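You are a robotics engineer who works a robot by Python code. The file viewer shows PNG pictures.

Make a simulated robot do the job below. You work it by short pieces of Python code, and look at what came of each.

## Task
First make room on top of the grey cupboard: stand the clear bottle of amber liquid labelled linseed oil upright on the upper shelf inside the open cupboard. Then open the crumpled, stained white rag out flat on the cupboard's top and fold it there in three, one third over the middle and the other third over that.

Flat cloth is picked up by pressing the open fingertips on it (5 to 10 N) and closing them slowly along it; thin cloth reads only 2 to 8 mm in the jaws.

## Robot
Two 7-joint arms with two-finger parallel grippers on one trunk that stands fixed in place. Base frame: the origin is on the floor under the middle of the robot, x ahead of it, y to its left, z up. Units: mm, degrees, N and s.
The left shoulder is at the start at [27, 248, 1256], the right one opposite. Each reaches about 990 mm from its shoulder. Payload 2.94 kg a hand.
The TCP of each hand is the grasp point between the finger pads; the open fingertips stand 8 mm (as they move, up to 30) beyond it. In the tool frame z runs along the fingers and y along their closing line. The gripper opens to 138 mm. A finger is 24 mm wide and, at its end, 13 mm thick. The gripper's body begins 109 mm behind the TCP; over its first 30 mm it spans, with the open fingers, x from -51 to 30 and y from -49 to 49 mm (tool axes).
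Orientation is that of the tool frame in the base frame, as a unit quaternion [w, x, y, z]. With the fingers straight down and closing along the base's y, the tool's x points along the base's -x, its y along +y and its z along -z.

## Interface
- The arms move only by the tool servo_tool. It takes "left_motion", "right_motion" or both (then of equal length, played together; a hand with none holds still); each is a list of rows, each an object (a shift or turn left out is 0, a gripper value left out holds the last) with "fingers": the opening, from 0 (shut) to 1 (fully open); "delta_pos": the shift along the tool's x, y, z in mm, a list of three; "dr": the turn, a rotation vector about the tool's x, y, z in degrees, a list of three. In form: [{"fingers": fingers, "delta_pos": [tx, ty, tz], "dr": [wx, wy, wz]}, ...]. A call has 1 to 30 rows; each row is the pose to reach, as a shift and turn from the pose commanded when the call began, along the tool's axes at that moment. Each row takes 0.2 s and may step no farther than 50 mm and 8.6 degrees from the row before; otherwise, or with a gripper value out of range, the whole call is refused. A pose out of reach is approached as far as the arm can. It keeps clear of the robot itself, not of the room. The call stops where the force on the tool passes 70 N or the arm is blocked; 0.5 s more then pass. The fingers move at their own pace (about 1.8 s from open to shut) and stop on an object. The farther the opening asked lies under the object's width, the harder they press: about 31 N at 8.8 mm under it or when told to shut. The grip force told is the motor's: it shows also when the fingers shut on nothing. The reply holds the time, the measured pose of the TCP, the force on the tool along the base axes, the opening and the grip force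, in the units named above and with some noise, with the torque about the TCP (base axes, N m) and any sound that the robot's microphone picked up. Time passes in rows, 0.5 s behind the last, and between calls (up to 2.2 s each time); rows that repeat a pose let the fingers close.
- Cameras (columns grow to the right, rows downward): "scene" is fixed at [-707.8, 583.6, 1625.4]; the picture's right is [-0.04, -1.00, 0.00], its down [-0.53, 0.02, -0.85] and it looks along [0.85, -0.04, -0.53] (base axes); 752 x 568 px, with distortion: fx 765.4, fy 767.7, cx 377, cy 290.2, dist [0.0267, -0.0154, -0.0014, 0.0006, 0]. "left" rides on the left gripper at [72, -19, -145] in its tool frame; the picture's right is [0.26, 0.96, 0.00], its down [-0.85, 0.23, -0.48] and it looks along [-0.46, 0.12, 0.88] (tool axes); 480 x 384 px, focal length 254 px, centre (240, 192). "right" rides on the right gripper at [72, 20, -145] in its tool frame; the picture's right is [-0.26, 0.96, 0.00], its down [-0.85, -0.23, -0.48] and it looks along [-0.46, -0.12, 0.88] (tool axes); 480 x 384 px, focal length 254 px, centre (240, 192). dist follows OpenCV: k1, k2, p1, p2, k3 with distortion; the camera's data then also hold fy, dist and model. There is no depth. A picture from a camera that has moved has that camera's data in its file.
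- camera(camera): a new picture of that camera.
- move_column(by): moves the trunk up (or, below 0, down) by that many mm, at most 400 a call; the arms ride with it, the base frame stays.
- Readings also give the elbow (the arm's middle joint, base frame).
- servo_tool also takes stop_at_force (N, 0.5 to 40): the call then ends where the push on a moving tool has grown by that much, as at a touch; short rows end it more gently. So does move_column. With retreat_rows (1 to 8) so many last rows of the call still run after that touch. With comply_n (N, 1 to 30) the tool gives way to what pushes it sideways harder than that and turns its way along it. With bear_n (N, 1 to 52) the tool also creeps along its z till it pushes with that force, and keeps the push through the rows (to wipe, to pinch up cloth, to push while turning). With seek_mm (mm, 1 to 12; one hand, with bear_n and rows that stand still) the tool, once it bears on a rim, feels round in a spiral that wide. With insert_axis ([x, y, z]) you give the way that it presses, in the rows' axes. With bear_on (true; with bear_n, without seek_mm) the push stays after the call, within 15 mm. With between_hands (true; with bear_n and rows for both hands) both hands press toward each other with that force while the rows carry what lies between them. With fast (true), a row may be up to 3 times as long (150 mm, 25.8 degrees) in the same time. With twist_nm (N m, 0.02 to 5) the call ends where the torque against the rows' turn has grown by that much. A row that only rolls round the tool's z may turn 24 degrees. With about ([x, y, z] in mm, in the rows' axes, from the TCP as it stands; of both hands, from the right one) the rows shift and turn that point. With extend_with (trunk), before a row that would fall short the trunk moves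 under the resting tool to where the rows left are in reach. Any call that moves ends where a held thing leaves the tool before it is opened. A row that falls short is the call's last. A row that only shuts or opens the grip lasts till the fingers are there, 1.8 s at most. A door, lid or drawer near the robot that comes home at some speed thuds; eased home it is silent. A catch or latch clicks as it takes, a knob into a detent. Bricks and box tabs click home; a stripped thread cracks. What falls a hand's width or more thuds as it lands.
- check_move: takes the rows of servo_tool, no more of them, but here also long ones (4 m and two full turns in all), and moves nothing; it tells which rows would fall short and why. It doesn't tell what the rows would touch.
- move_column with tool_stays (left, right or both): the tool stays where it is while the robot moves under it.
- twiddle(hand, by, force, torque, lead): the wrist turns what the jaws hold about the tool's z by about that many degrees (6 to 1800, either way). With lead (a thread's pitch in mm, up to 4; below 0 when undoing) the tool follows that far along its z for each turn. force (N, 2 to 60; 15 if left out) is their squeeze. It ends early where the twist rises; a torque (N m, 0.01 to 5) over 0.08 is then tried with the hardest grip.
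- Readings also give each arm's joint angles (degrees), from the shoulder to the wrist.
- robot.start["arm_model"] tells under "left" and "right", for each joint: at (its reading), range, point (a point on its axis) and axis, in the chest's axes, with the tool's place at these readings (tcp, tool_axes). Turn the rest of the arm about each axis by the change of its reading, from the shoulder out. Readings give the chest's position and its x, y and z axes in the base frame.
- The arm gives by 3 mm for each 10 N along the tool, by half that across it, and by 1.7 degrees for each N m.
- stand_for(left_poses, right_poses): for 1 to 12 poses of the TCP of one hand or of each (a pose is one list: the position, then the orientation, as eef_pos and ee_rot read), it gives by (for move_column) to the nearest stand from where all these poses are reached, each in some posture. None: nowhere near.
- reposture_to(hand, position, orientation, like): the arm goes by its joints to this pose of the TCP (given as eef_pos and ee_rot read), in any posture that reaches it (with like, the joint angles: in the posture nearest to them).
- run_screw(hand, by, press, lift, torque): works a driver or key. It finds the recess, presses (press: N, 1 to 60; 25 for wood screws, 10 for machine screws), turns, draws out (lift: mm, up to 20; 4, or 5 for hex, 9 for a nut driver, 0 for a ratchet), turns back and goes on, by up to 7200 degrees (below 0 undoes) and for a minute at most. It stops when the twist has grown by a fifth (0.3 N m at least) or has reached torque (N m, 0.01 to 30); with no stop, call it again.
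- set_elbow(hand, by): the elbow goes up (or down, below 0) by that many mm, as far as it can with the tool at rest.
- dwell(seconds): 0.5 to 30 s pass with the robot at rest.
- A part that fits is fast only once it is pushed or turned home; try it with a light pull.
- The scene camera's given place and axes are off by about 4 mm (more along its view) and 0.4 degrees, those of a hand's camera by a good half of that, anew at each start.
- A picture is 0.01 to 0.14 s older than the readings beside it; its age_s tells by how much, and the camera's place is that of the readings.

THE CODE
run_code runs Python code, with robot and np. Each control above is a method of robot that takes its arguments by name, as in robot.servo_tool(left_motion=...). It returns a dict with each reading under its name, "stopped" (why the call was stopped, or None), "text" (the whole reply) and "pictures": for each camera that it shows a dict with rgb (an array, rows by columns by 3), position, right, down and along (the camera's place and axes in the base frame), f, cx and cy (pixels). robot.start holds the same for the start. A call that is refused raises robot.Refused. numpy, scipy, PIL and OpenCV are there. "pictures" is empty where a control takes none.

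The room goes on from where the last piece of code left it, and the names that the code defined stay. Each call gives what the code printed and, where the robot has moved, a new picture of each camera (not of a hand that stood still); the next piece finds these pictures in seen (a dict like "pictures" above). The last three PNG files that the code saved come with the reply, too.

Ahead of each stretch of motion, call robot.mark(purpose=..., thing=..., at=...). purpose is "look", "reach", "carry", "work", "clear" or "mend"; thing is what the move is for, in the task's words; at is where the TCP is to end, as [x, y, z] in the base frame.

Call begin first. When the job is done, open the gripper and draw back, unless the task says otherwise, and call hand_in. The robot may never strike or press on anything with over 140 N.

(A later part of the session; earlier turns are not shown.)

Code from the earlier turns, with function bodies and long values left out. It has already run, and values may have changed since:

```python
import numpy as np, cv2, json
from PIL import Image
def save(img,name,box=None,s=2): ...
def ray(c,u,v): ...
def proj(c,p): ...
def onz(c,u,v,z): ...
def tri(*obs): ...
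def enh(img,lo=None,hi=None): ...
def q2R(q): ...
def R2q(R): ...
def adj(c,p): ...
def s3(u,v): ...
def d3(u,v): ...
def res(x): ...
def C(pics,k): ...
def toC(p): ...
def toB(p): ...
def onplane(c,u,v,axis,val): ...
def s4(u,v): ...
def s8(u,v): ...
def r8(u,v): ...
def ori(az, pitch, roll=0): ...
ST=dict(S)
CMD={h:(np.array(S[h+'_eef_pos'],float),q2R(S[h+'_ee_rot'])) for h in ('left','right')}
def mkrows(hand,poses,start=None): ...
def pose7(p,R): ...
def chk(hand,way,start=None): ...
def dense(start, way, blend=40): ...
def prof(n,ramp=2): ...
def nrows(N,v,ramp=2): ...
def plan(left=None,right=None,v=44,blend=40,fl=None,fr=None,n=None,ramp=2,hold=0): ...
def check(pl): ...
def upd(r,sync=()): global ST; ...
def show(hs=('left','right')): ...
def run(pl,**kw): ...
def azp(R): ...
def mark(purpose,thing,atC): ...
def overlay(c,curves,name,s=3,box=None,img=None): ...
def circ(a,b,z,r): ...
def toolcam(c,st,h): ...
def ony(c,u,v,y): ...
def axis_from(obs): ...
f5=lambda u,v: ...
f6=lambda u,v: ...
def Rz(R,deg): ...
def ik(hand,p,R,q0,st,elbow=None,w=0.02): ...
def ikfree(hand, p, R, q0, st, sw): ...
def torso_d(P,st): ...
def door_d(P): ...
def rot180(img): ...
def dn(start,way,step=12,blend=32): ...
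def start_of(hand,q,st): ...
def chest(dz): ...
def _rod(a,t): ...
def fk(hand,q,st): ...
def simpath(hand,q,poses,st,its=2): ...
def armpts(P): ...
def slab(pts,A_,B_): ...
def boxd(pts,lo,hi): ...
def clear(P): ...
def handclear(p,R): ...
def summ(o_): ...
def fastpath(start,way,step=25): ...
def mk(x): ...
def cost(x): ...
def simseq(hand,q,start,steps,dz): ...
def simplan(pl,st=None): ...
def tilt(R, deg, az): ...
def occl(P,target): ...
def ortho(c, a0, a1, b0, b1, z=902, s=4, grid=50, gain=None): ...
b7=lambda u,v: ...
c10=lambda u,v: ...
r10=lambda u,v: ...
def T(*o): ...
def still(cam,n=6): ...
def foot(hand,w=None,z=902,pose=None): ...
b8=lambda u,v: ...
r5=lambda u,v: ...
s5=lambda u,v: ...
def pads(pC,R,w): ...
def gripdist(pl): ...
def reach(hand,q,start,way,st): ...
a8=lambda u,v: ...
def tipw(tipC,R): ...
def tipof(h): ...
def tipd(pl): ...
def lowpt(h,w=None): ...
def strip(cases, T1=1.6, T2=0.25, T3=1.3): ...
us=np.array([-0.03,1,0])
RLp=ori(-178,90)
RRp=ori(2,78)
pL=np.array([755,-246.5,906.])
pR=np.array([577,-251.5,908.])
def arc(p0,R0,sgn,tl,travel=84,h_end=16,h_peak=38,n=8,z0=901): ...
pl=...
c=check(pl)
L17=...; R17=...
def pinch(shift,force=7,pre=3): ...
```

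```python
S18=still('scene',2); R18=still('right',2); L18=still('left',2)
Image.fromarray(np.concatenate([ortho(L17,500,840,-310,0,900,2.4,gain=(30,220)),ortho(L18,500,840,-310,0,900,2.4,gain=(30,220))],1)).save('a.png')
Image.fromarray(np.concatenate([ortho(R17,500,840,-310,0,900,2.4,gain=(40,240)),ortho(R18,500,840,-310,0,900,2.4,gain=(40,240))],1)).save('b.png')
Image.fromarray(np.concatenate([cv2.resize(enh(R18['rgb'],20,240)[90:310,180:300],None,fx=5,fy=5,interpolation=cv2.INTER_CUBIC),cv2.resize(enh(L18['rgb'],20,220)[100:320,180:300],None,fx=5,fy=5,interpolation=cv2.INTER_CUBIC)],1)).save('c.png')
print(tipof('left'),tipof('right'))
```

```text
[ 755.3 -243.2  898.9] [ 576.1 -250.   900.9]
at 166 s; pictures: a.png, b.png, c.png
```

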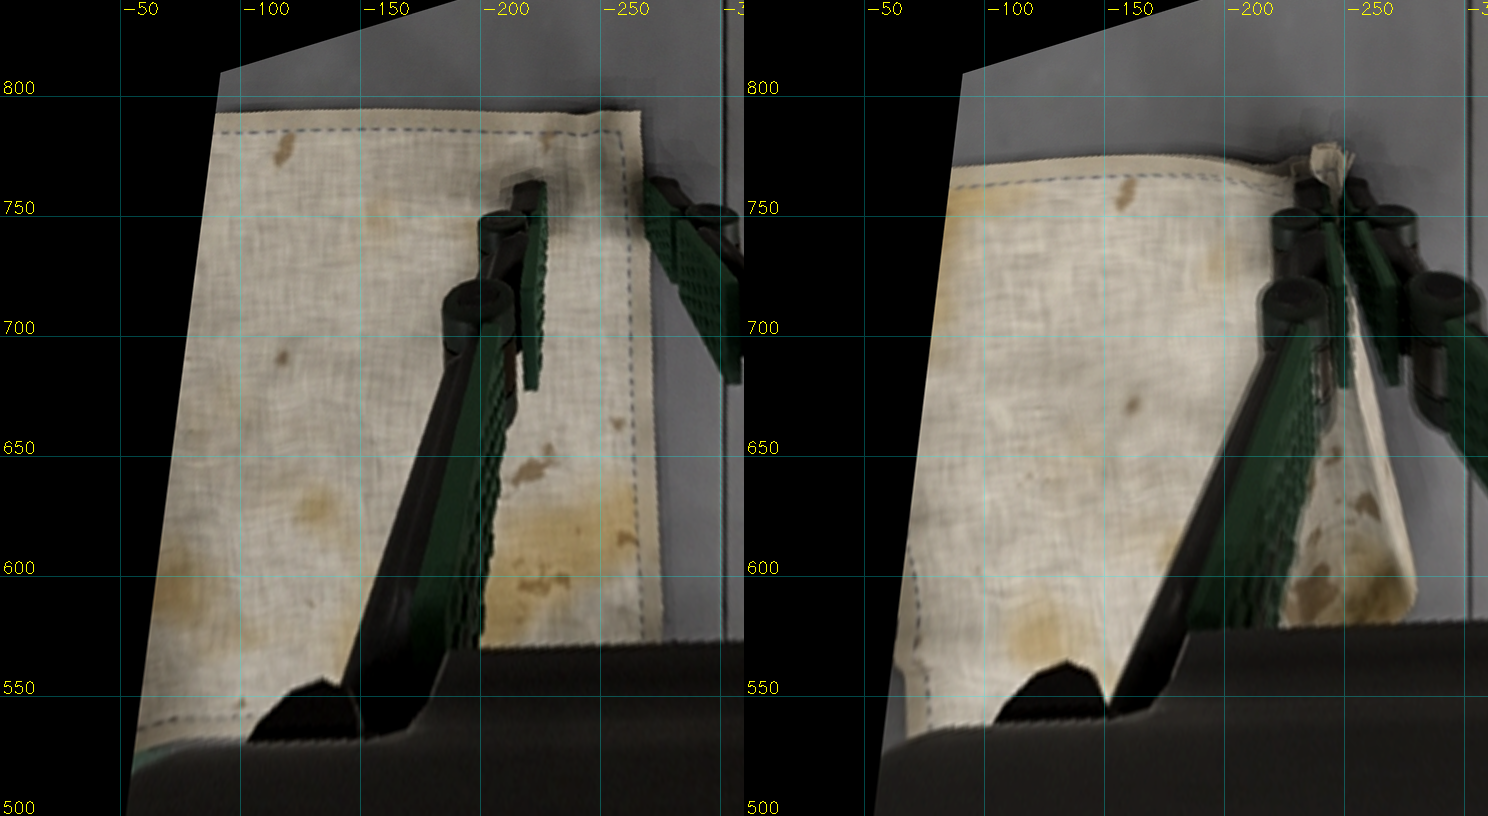

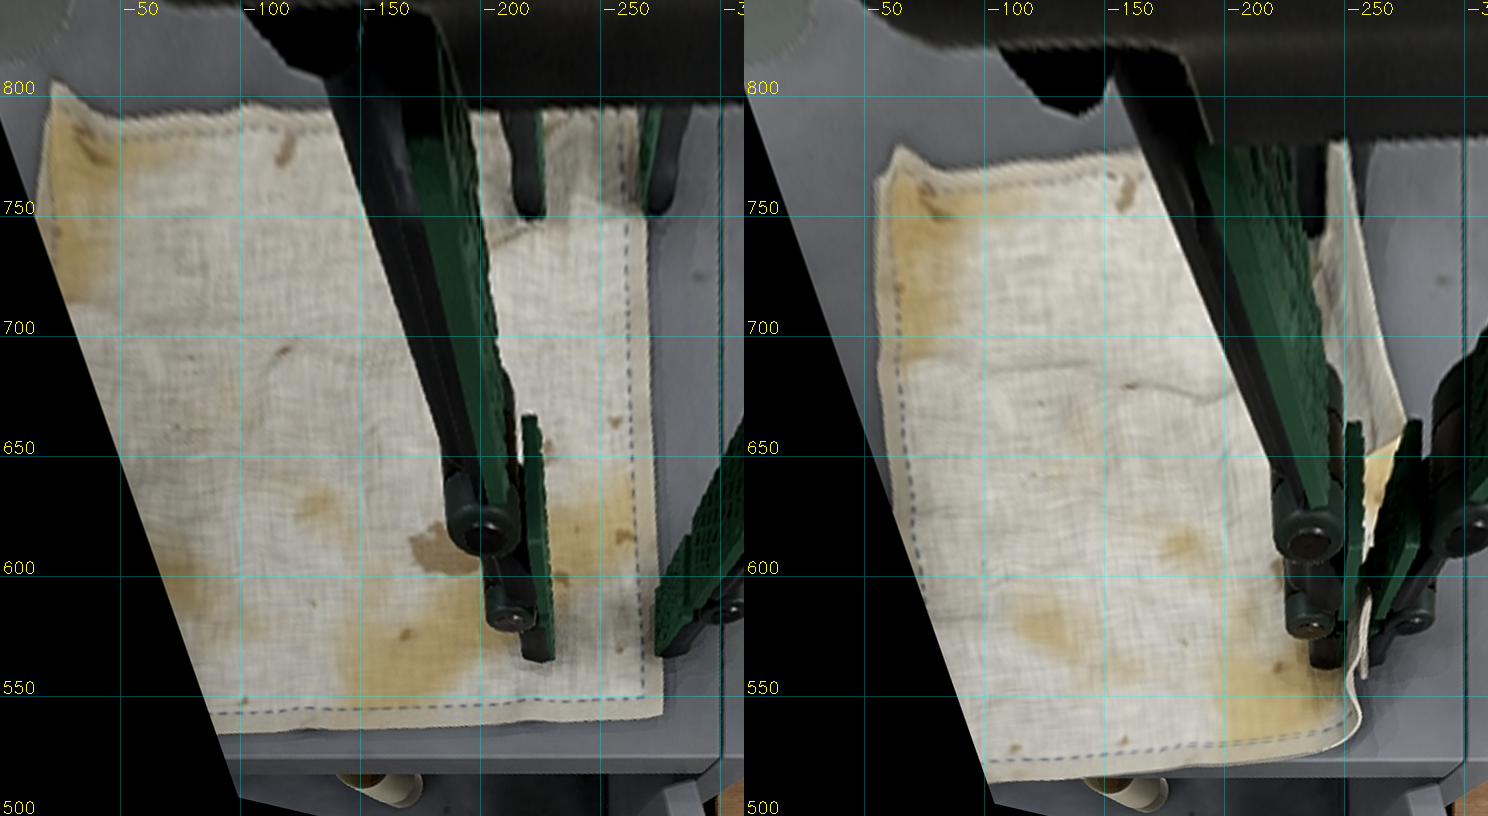

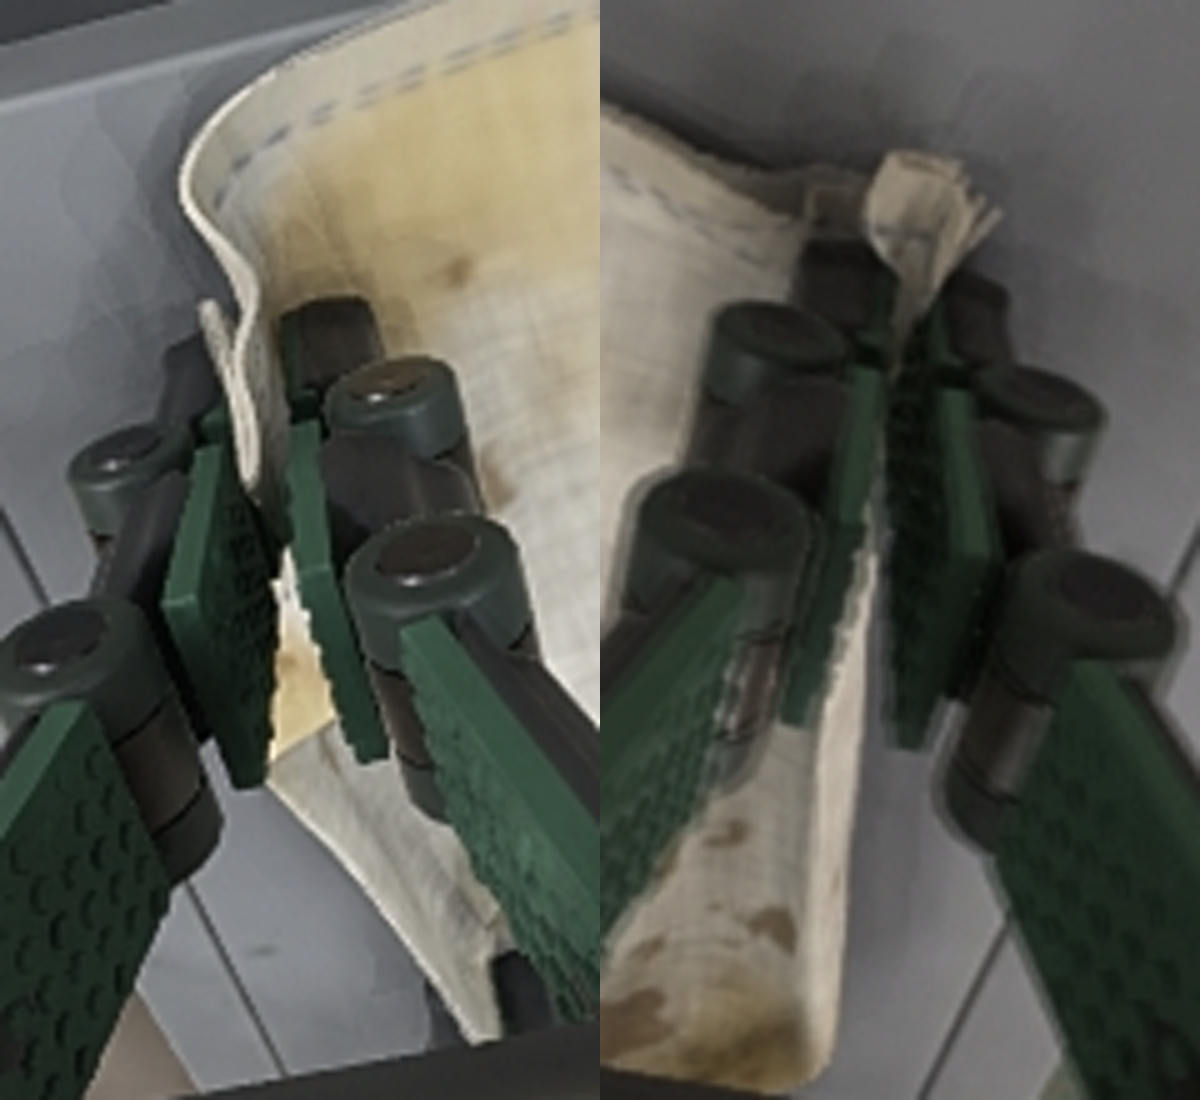

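```python
mark('mend','white rag',(755,-268,1000))
pL0=toC(CMD['left'][0]); pR0=toC(CMD['right'][0])
seq=[((0,0,6),0.0),((0,0,11),42/138),((0,-4,12),42/138),((0,-10,14),42/138),((0,-18,20),42/138),((0,-26,34),42/138),((0,-30,54),42/138),((0,-30,72),42/138),((0,-30,80),42/138)]
pl={'left':[(toB(pL0+d),CMD['left'][1],f) for d,f in seq],'right':[(toB(pR0+d+np.array([0,0,-2])),CMD['right'][1],f) for d,f in seq]}
c=check(pl); print(c)
if 'every row' in c[1]: r=run(pl)
```

```text
(9, 'every row is in reach')
EXTRA ["left joints allow a turn about the tool's z of: [70.0, -270.0]", "right joints allow a turn about the tool's z of: [340.0, 0.0]"]
t 169.0 stopped None chest [  24.3  -23.8 1169.7] [-343.0, 392.0]
left C [ 756.8 -273.2 1004.1] cmd [ 755.1 -273.3 1007.9] (-177.9, 89.8, -0.2) F [0.6 0.2 0.5] w 41.9 grip 0.2 elbow [ 593.3   34.2 1181.7] q [80.5, 52.9, -52.0, 70.8, 83.2, -104.2, -99.8]
right C [ 572.2 -281.6 1005. ] cmd [ 570.2 -280.3 1007.3] (2.1, 78.2, 0.1) F [0.4 0.7 0. ] w 41.9 grip 0.0 elbow [ 197.5 -421.8 1251. ] q [106.4, 13.7, -78.4, 54.7, -81.7, 78.8, -164.4]
at 169 s; pictures: scene, right, left
```

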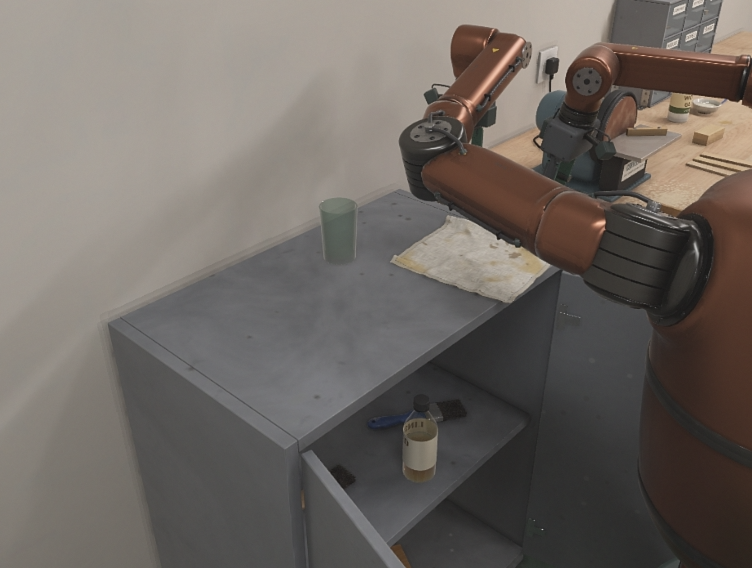

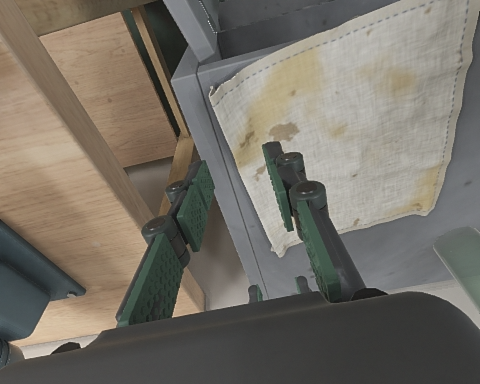

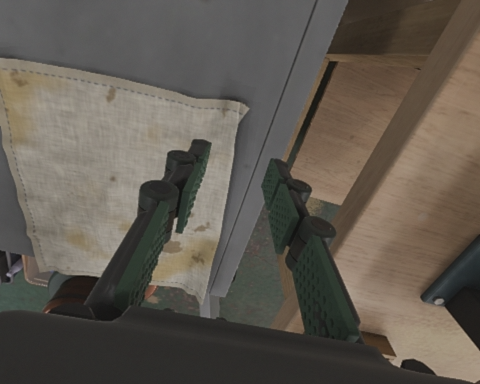

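```python
S19=still('scene',1); R19=still('right',1); L19=still('left',1)
Image.fromarray(ortho(L19,480,820,-340,0,900,3,gain=(30,220))).save('a.png')
Image.fromarray(ortho(R19,480,820,-340,0,900,3,gain=(40,240))).save('b.png')
save(enh(S19['rgb'],40,220),'c.png',(380,200,570,315),7)
```

```text
at 169 s; pictures: a.png, b.png, c.png
```

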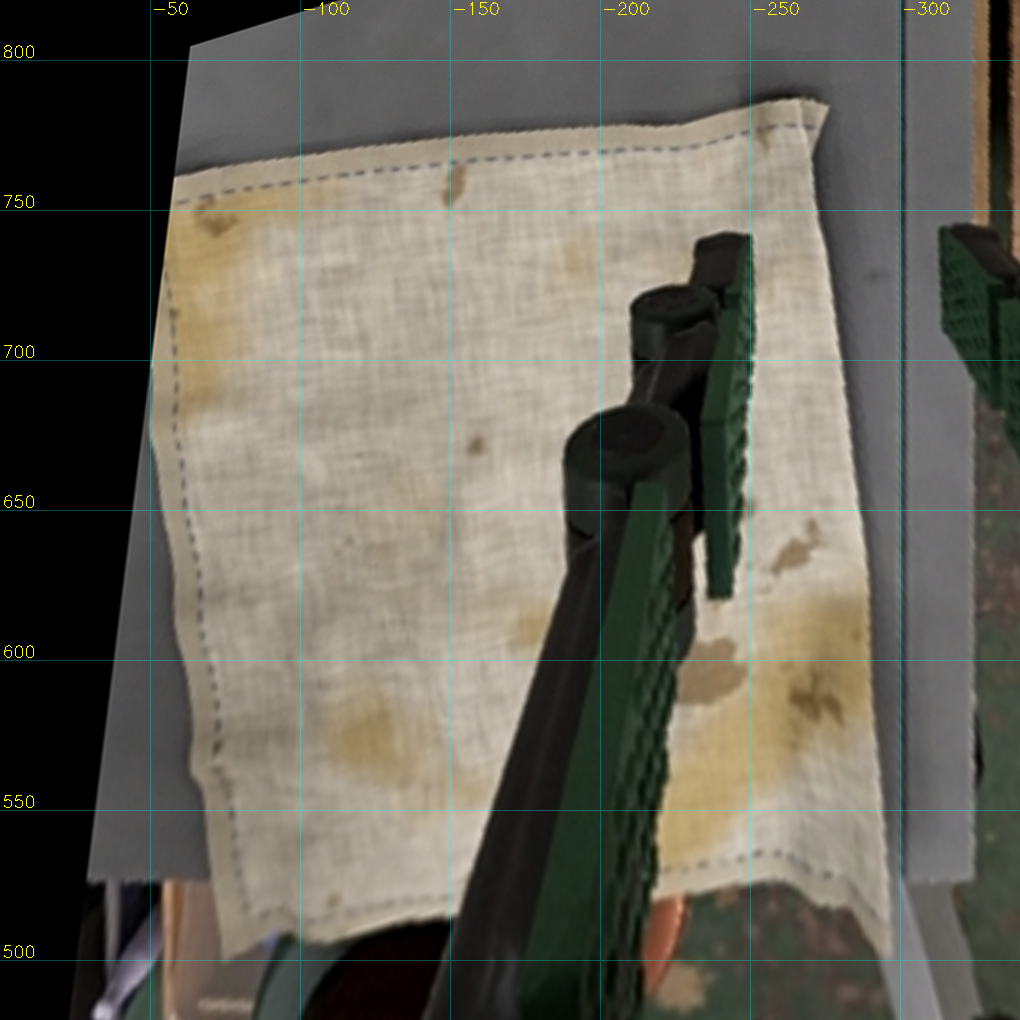

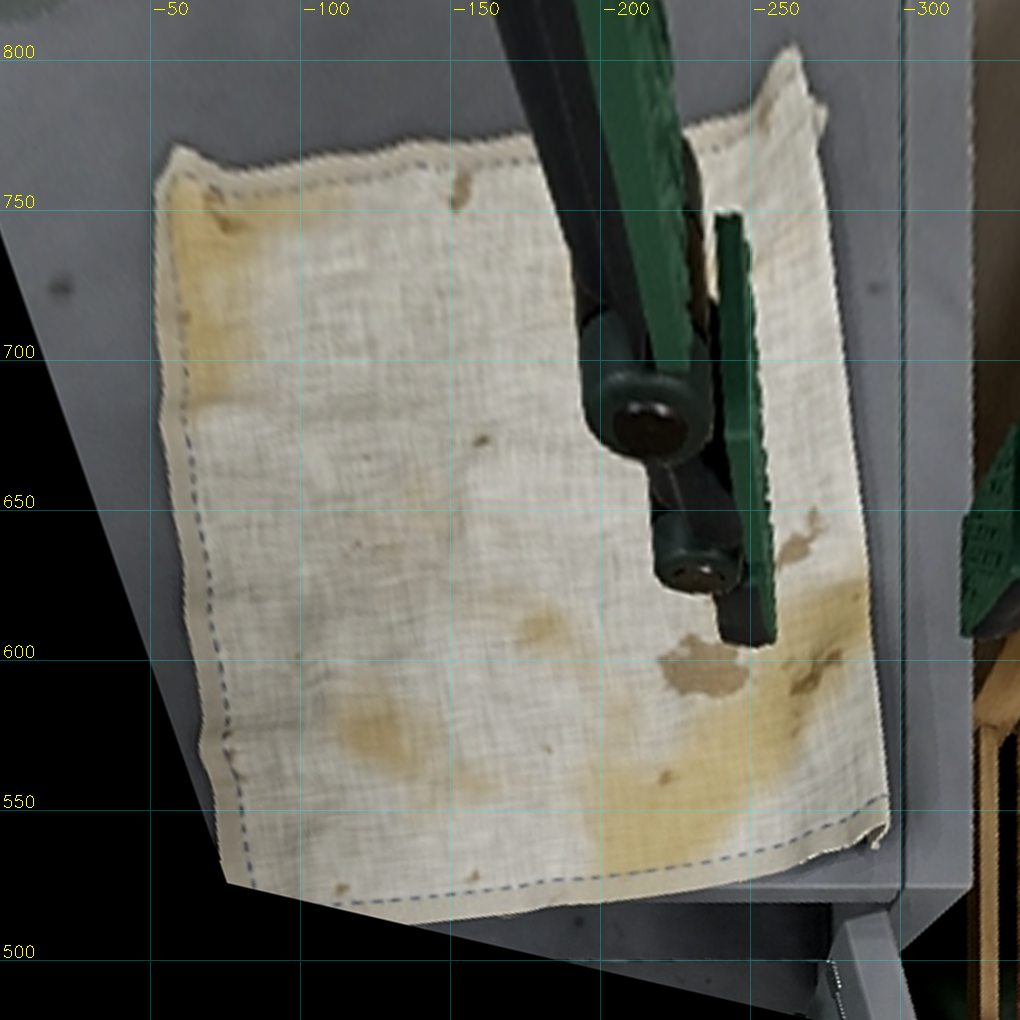

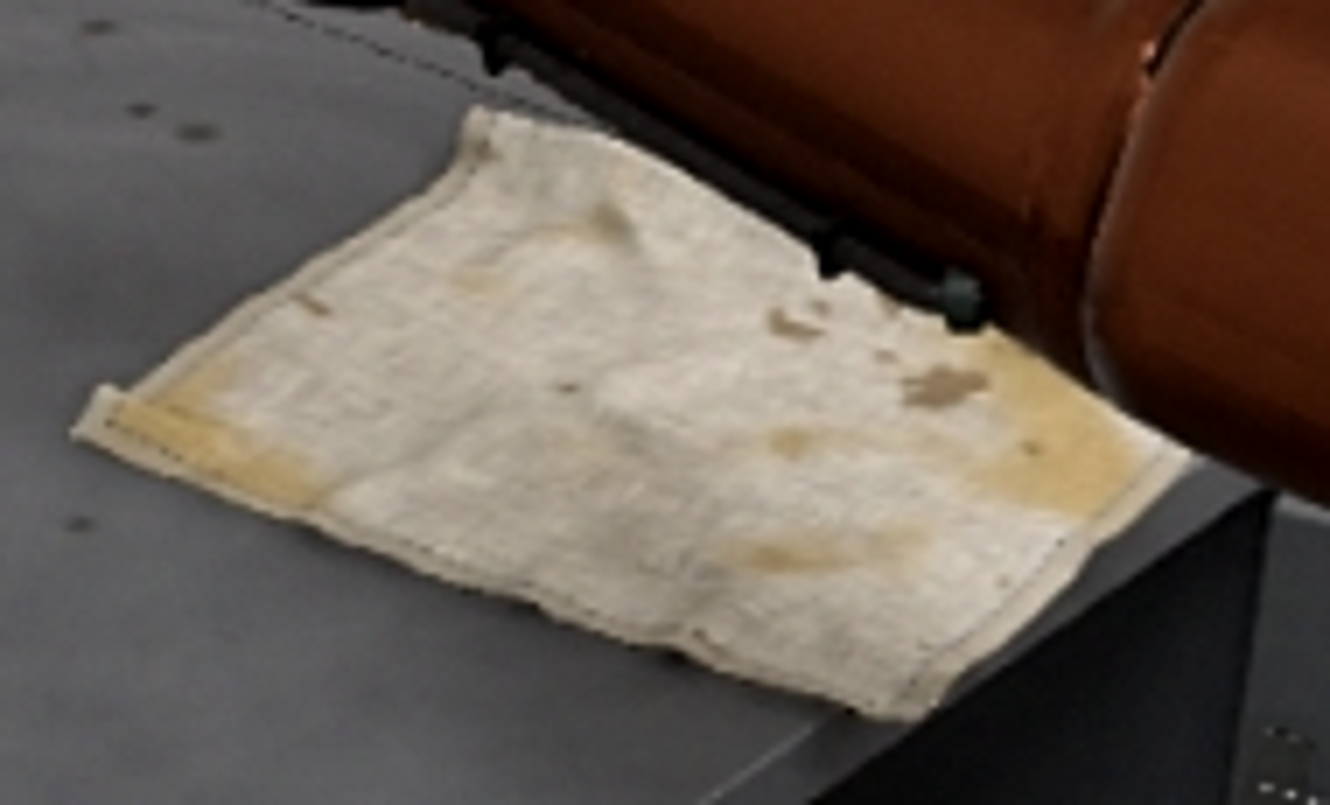

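```python
upd({},['left','right'])
us=np.array([0.,1,0])
for pt in (78,84,90):
    RLp=ori(-175,90); RRp=ori(5,pt)
    pL=np.array([724,-72,907.]); pR=np.array([554,-92.5,908.])
    for h,p,R,p2,R2,t2 in (('left',pL,RLp,(752,5,906),ori(-180,90),8),('right',pR,RRp,(581,2,908),ori(0,76),20)):
        steps=[('mv',[tipw(p+[0,-30,40],R),tipw(p,R)]),('mv',[tipw(p2,R2)]),('mv',arc(np.array(p2),R2,-1,t2))]
        out,_=simseq(h,ST[h+'_joint angles'],CMD[h],steps,-84)
        if h=='right' or pt==78:
            for o_ in out: print(pt,h,summ(o_))
    pl=plan(left=[tipw(pL+[4,-35,45],RLp),tipw(pL,RLp)],right=[tipw(pR+[4,-35,45],RRp),tipw(pR,RRp)],v=34,blend=25); print(check(pl))
```

```text
78 left {'clear': 194, 'torso': 439, 'err': np.float64(0.0), 'q': array([ 54.2,  82.7, -43.6, 106.7,  91.1, -92.1, -93.5]), 'elbow': array([ 576.8,  255.2, 1179.5])}
78 left {'clear': 208, 'torso': 471, 'err': np.float64(0.0), 'q': array([  47.5,   91.9,  -41.8,  105.4,   94.9,  -86.7, -108. ]), 'elbow': array([ 553.1,  303.4, 1209. ])}
78 left {'clear': 189, 'torso': 464, 'err': np.float64(0.0), 'q': array([  61.7,   74.7,  -47.3,   96. ,   87.1, -103.4, -101.1]), 'elbow': array([ 592.8,  200.5, 1166.5])}
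78 right {'clear': 214, 'torso': 276, 'err': np.float64(0.0), 'q': array([ 108.5,   -1.4,  -80.9,   60.1,  -85.4,   73.3, -146.5]), 'elbow': array([ 241.8, -332. , 1228.7])}
78 right {'clear': 211, 'torso': 223, 'err': np.float64(0.0), 'q': array([ 113.9,  -16. ,  -79.3,   44.8,  -85.2,   73.2, -141.1]), 'elbow': array([ 258.5, -232.6, 1222.9])}
78 right {'clear': 204, 'torso': 231, 'err': np.float64(0.0), 'q': array([  98.3,    2.1,  -73.8,   57.1,  -79.7,   66.9, -151. ]), 'elbow': array([ 228.4, -373. , 1177.5])}
(9, 'every row is in reach')
84 right {'clear': 217, 'torso': 262, 'err': np.float64(0.0), 'q': array([ 109. ,   -5.7,  -80.5,   50.3,  -81.2,   79.2, -152.9]), 'elbow': array([ 249.4, -305.4, 1222. ])}
84 right {'clear': 211, 'torso': 222, 'err': np.float64(0.0), 'q': array([ 114.3,  -15.9,  -79.9,   44.8,  -84.5,   72.9, -141.1]), 'elbow': array([ 258.4, -232.2, 1224.3])}
84 right {'clear': 204, 'torso': 231, 'err': np.float64(0.0), 'q': array([  98.6,    2.2,  -74.4,   57.1,  -79.1,   66.6, -151.1]), 'elbow': array([ 228.4, -373. , 1179.4])}
(9, 'every row is in reach')
90 right {'clear': 219, 'torso': 244, 'err': np.float64(0.0), 'q': array([ 109.9,  -11.3,  -80.4,   38. ,  -77.8,   85.7, -159.9]), 'elbow': array([ 256.2, -270.2, 1213.5])}
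90 right {'clear': 211, 'torso': 222, 'err': np.float64(0.0), 'q': array([ 114.6,  -15.8,  -80.4,   44.8,  -83.8,   72.5, -141.2]), 'elbow': array([ 258.3, -231.9, 1225.8])}
90 right {'clear': 204, 'torso': 230, 'err': np.float64(0.0), 'q': array([  98.9,    2.3,  -75. ,   57.2,  -78.4,   66.2, -151.2]), 'elbow': array([ 228.4, -373.1, 1181.3])}
(9, 'every row is in reach')
at 169 s; pictures: scene
```

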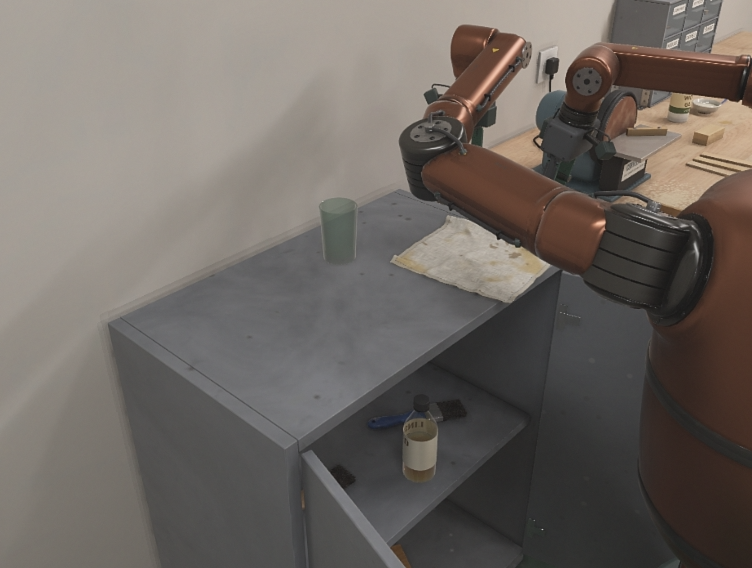

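```python
RLp=ori(-175,90); RRp=ori(5,87)
pL=np.array([724,-72,909.]); pR=np.array([554,-92.5,909.])
mark('reach','white rag',(724,-72,930))
pl=plan(left=[tipw(pL+[4,-35,45],RLp),tipw(pL,RLp)],right=[tipw(pR+[4,-35,45],RRp),tipw(pR,RRp)],v=34,blend=25,fl=37/138,fr=37/138,hold=1)
c=check(pl); print(c)
if 'every row' in c[1]:
    r=run(pl); L20=still('left',1); R20=still('right',1); S20=still('scene',1); print(tipof('left'),tipof('right'))
    overlay(L20,foot('left',z=900),'a.png',7,(160,90,320,240)); overlay(R20,foot('right',z=900),'b.png',7,(160,90,320,240))
```

```text
(10, 'every row is in reach')
EXTRA ["left joints allow a turn about the tool's z of: [70.0, -260.0]", "right joints allow a turn about the tool's z of: [330.0, -10.0]"]
t 172.2 stopped None chest [  25.9  -23.2 1169.9] [-343.0, 392.0]
left C [723.2 -73.7 937.3] cmd [724. -72. 938.] (-175.0, 89.9, -0.2) F [-0.1 -0.6 -0.8] w 37.3 grip 0.1 elbow [ 576.1  253.8 1183.1] q [54.6, 82.7, -43.6, 106.8, 91.2, -92.5, -93.3]
right C [553.4 -93.1 935.6] cmd [552.5 -92.6 938. ] (4.9, 86.9, -0.3) F [-0.1 -0.1  0.7] w 36.7 grip 0.0 elbow [ 253.1 -293.1 1218.6] q [109.4, -7.9, -80.3, 45.5, -79.9, 82.2, -155.6]
[723.2 -73.6 908.3] [555.  -93.1 906.6]
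at 172 s; pictures: scene, right, left, a.png, b.png
```

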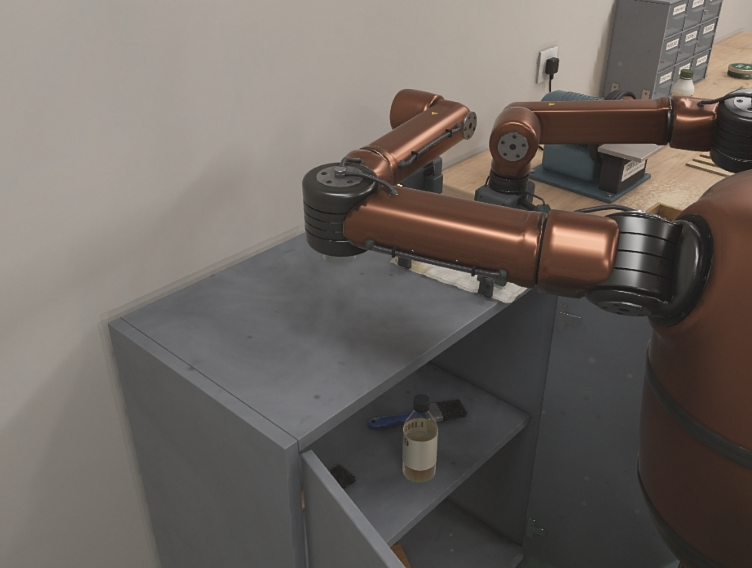

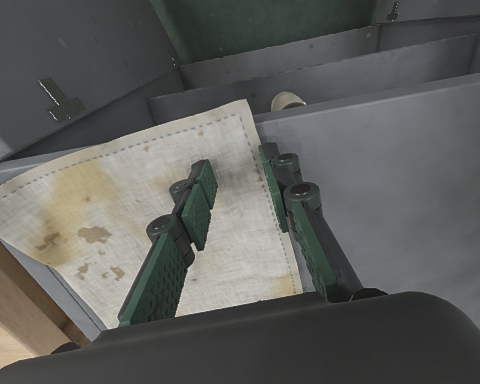

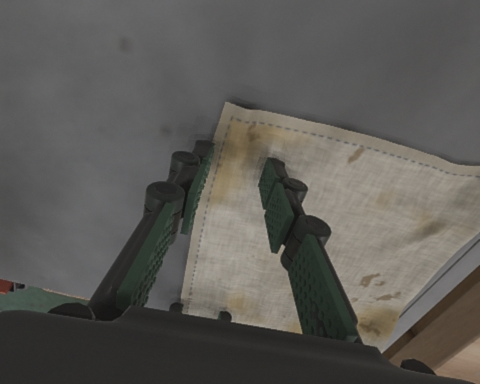

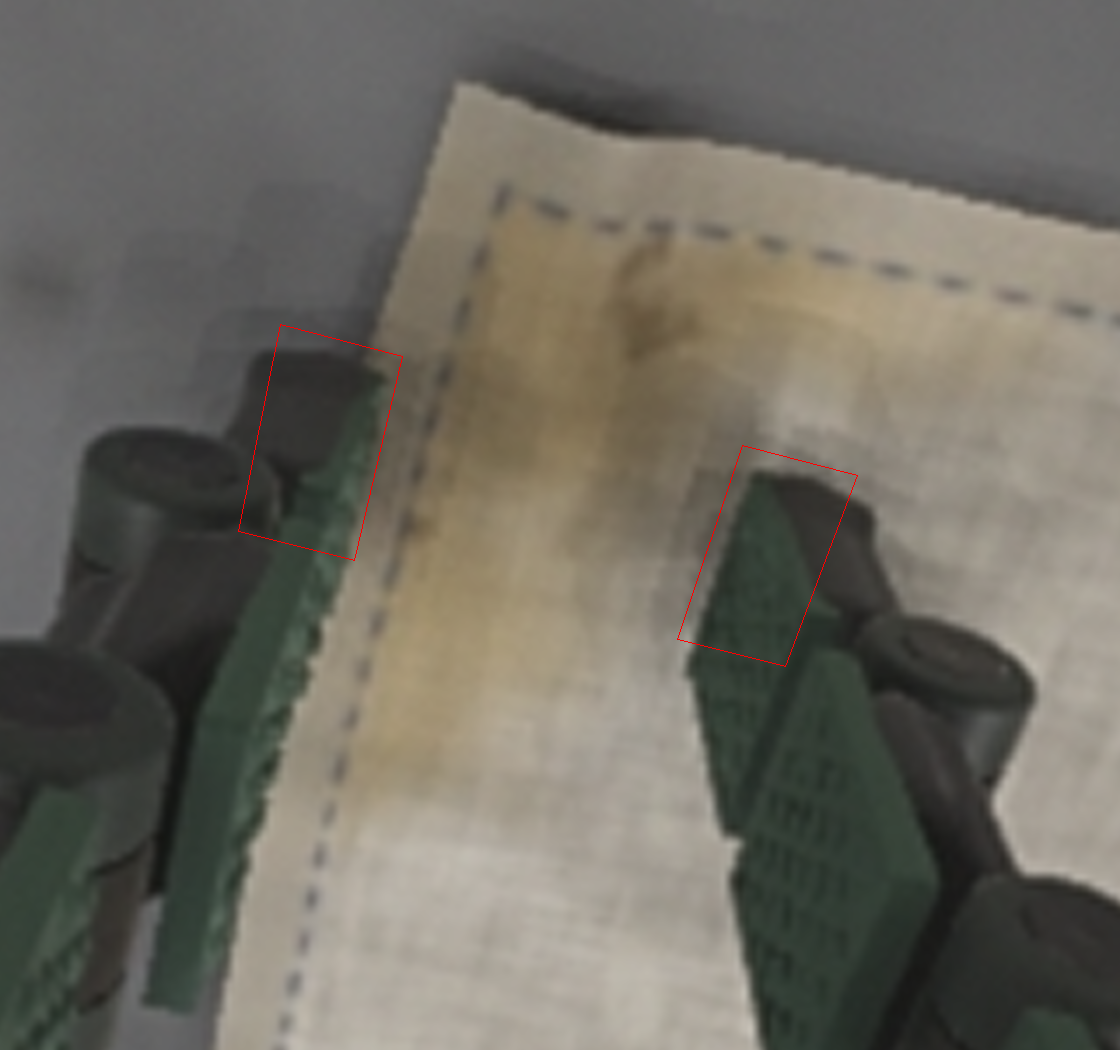

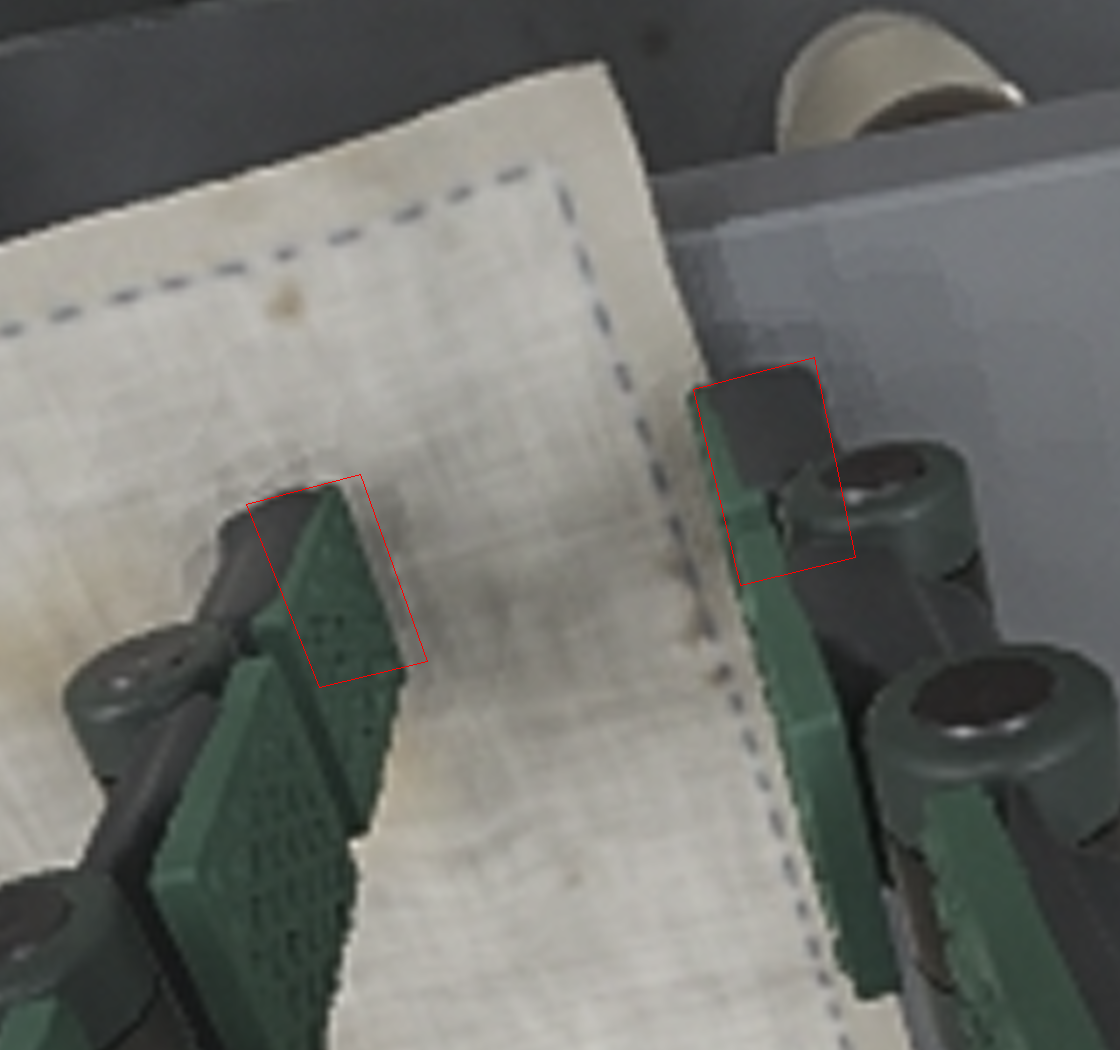

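```python
mark('work','white rag',(724,-75,929))
pl={h:[(CMD[h][0]+toB(s_),CMD[h][1],None)]*3 for h,s_ in (('left',(0,-2,-5.5)),('right',(0,-3,-4)))}
t_=ST['t']; r=run(pl,bear_n=6); print(ST['t']-t_,tipof('left'),tipof('right'))
```

```text
EXTRA ["left joints allow a turn about the tool's z of: [70.0, -260.0]", "right joints allow a turn about the tool's z of: [330.0, -10.0]"]
t 173.1 stopped None chest [  23.1  -22.2 1170.3] [-343.0, 392.0]
left C [722.5 -75.6 931.1] cmd [722.5 -75.6 931.1] (-175.0, 90.4, 0.0) F [0.1 0.5 9.4] w 37.3 grip 0.2 elbow [ 576.8  251.5 1173.7] q [54.2, 82.0, -44.0, 106.6, 90.3, -91.9, -93.1]
right C [551.8 -96.2 931.2] cmd [551.8 -96.2 931.2] (5.0, 86.7, -0.2) F [0.7 0.8 7.9] w 36.7 grip 0.0 elbow [ 249.3 -293.8 1213.6] q [108.8, -7.8, -80.7, 45.6, -80.2, 81.7, -155.8]
0.9000000000000057 [722.6 -75.6 902.1] [553.5 -96.1 902.2]
at 173 s; pictures: scene, right, left
```

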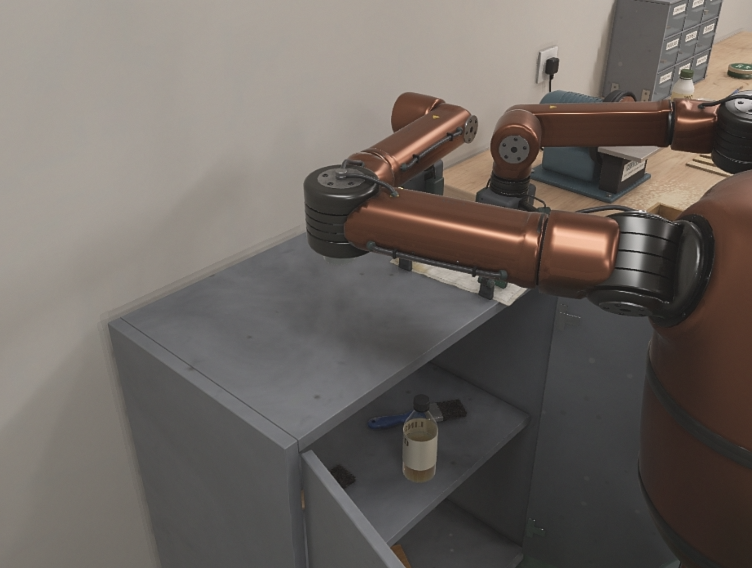

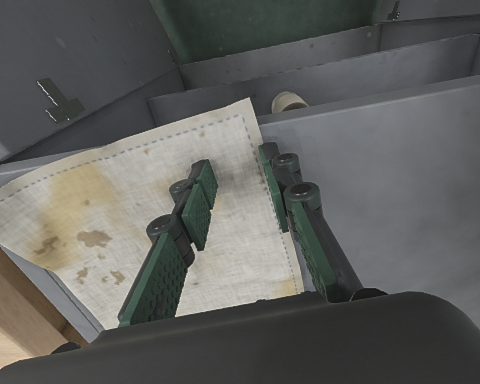

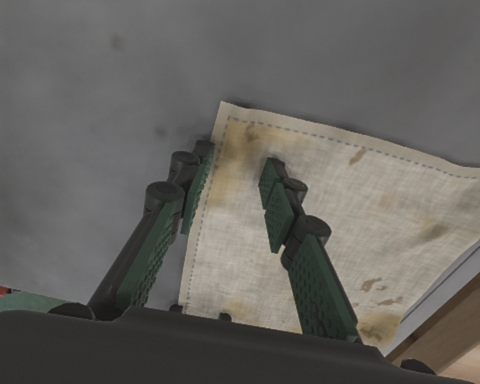

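```python
seq=[((0,3,0.7),28),((0,6,1.1),19),((0,9,1.4),10),((0,12,1.6),0),((0,13,1.7),0),((0,14,1.8),0),((0,15,1.9),0),((0,16,2.0),0),((0,18,7),0),((0,20,12),0)]
pl={h:[(CMD[h][0]+toB(d),CMD[h][1],w/138) for d,w in seq] for h in ('left','right')}
t_=ST['t']; r=run(pl); print(ST['t']-t_,tipof('left'),tipof('right'))
```

```text
EXTRA ["left joints allow a turn about the tool's z of: [70.0, -260.0]", "right joints allow a turn about the tool's z of: [330.0, -10.0]"]
t 175.6 stopped None chest [  24.3  -23.  1169. ] [-343.0, 392.0]
left C [723.4 -55.9 938.1] cmd [722.5 -55.6 943.1] (-174.9, 90.0, 0.5) F [-0.6 -0.5  0.5] w 7.1 grip 20.1 elbow [ 570.   269.3 1190.2] q [52.5, 85.5, -42.6, 108.3, 92.3, -90.8, -94.4]
right C [552.  -75.9 940. ] cmd [551.8 -76.2 943.2] (4.9, 86.8, -0.1) F [ 0.3  0.1 -0.8] w 2.7 grip 3.9 elbow [ 257.7 -275.8 1220.8] q [110.4, -9.8, -79.8, 43.9, -79.5, 82.5, -155.0]
2.5 [723.4 -56.1 909.1] [553.7 -75.8 911. ]
at 176 s; pictures: scene, right, left
```

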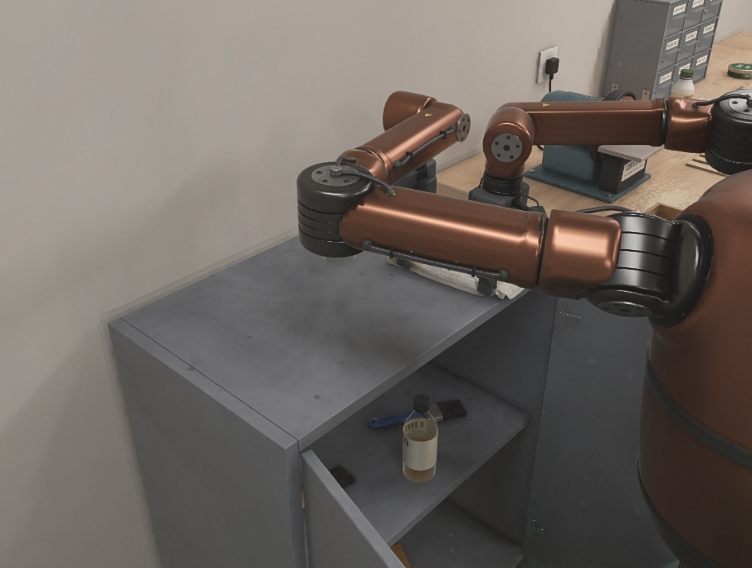

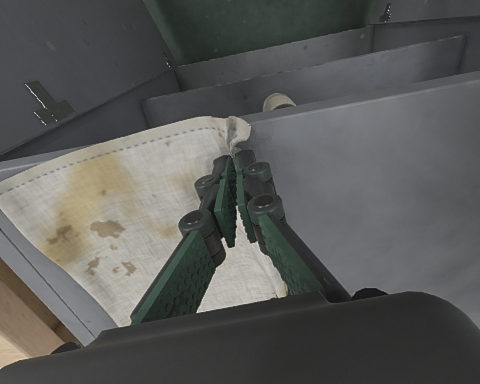

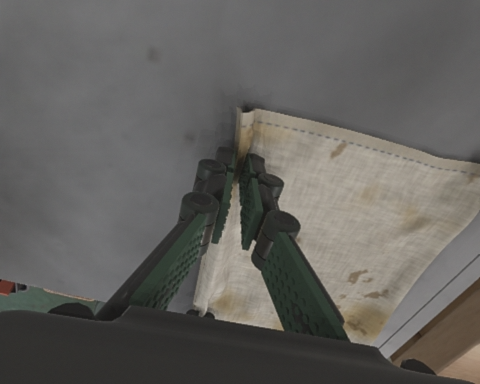

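```python
L21=C(seen,'left'); R21=C(seen,'right')
Image.fromarray(np.concatenate([ortho(L20,480,820,-310,0,901,2.4,gain=(30,220)),ortho(L21,480,820,-310,0,901,2.4,gain=(30,220))],1)).save('a.png')
Image.fromarray(np.concatenate([ortho(R20,480,820,-310,0,901,2.4,gain=(40,240)),ortho(R21,480,820,-310,0,901,2.4,gain=(40,240))],1)).save('b.png')
Image.fromarray(np.concatenate([cv2.resize(enh(R21['rgb'],20,240)[90:310,180:300],None,fx=5,fy=5,interpolation=cv2.INTER_CUBIC),cv2.resize(enh(L21['rgb'],20,220)[100:320,180:300],None,fx=5,fy=5,interpolation=cv2.INTER_CUBIC)],1)).save('c.png')
```

```text
at 176 s; pictures: a.png, b.png, c.png
```

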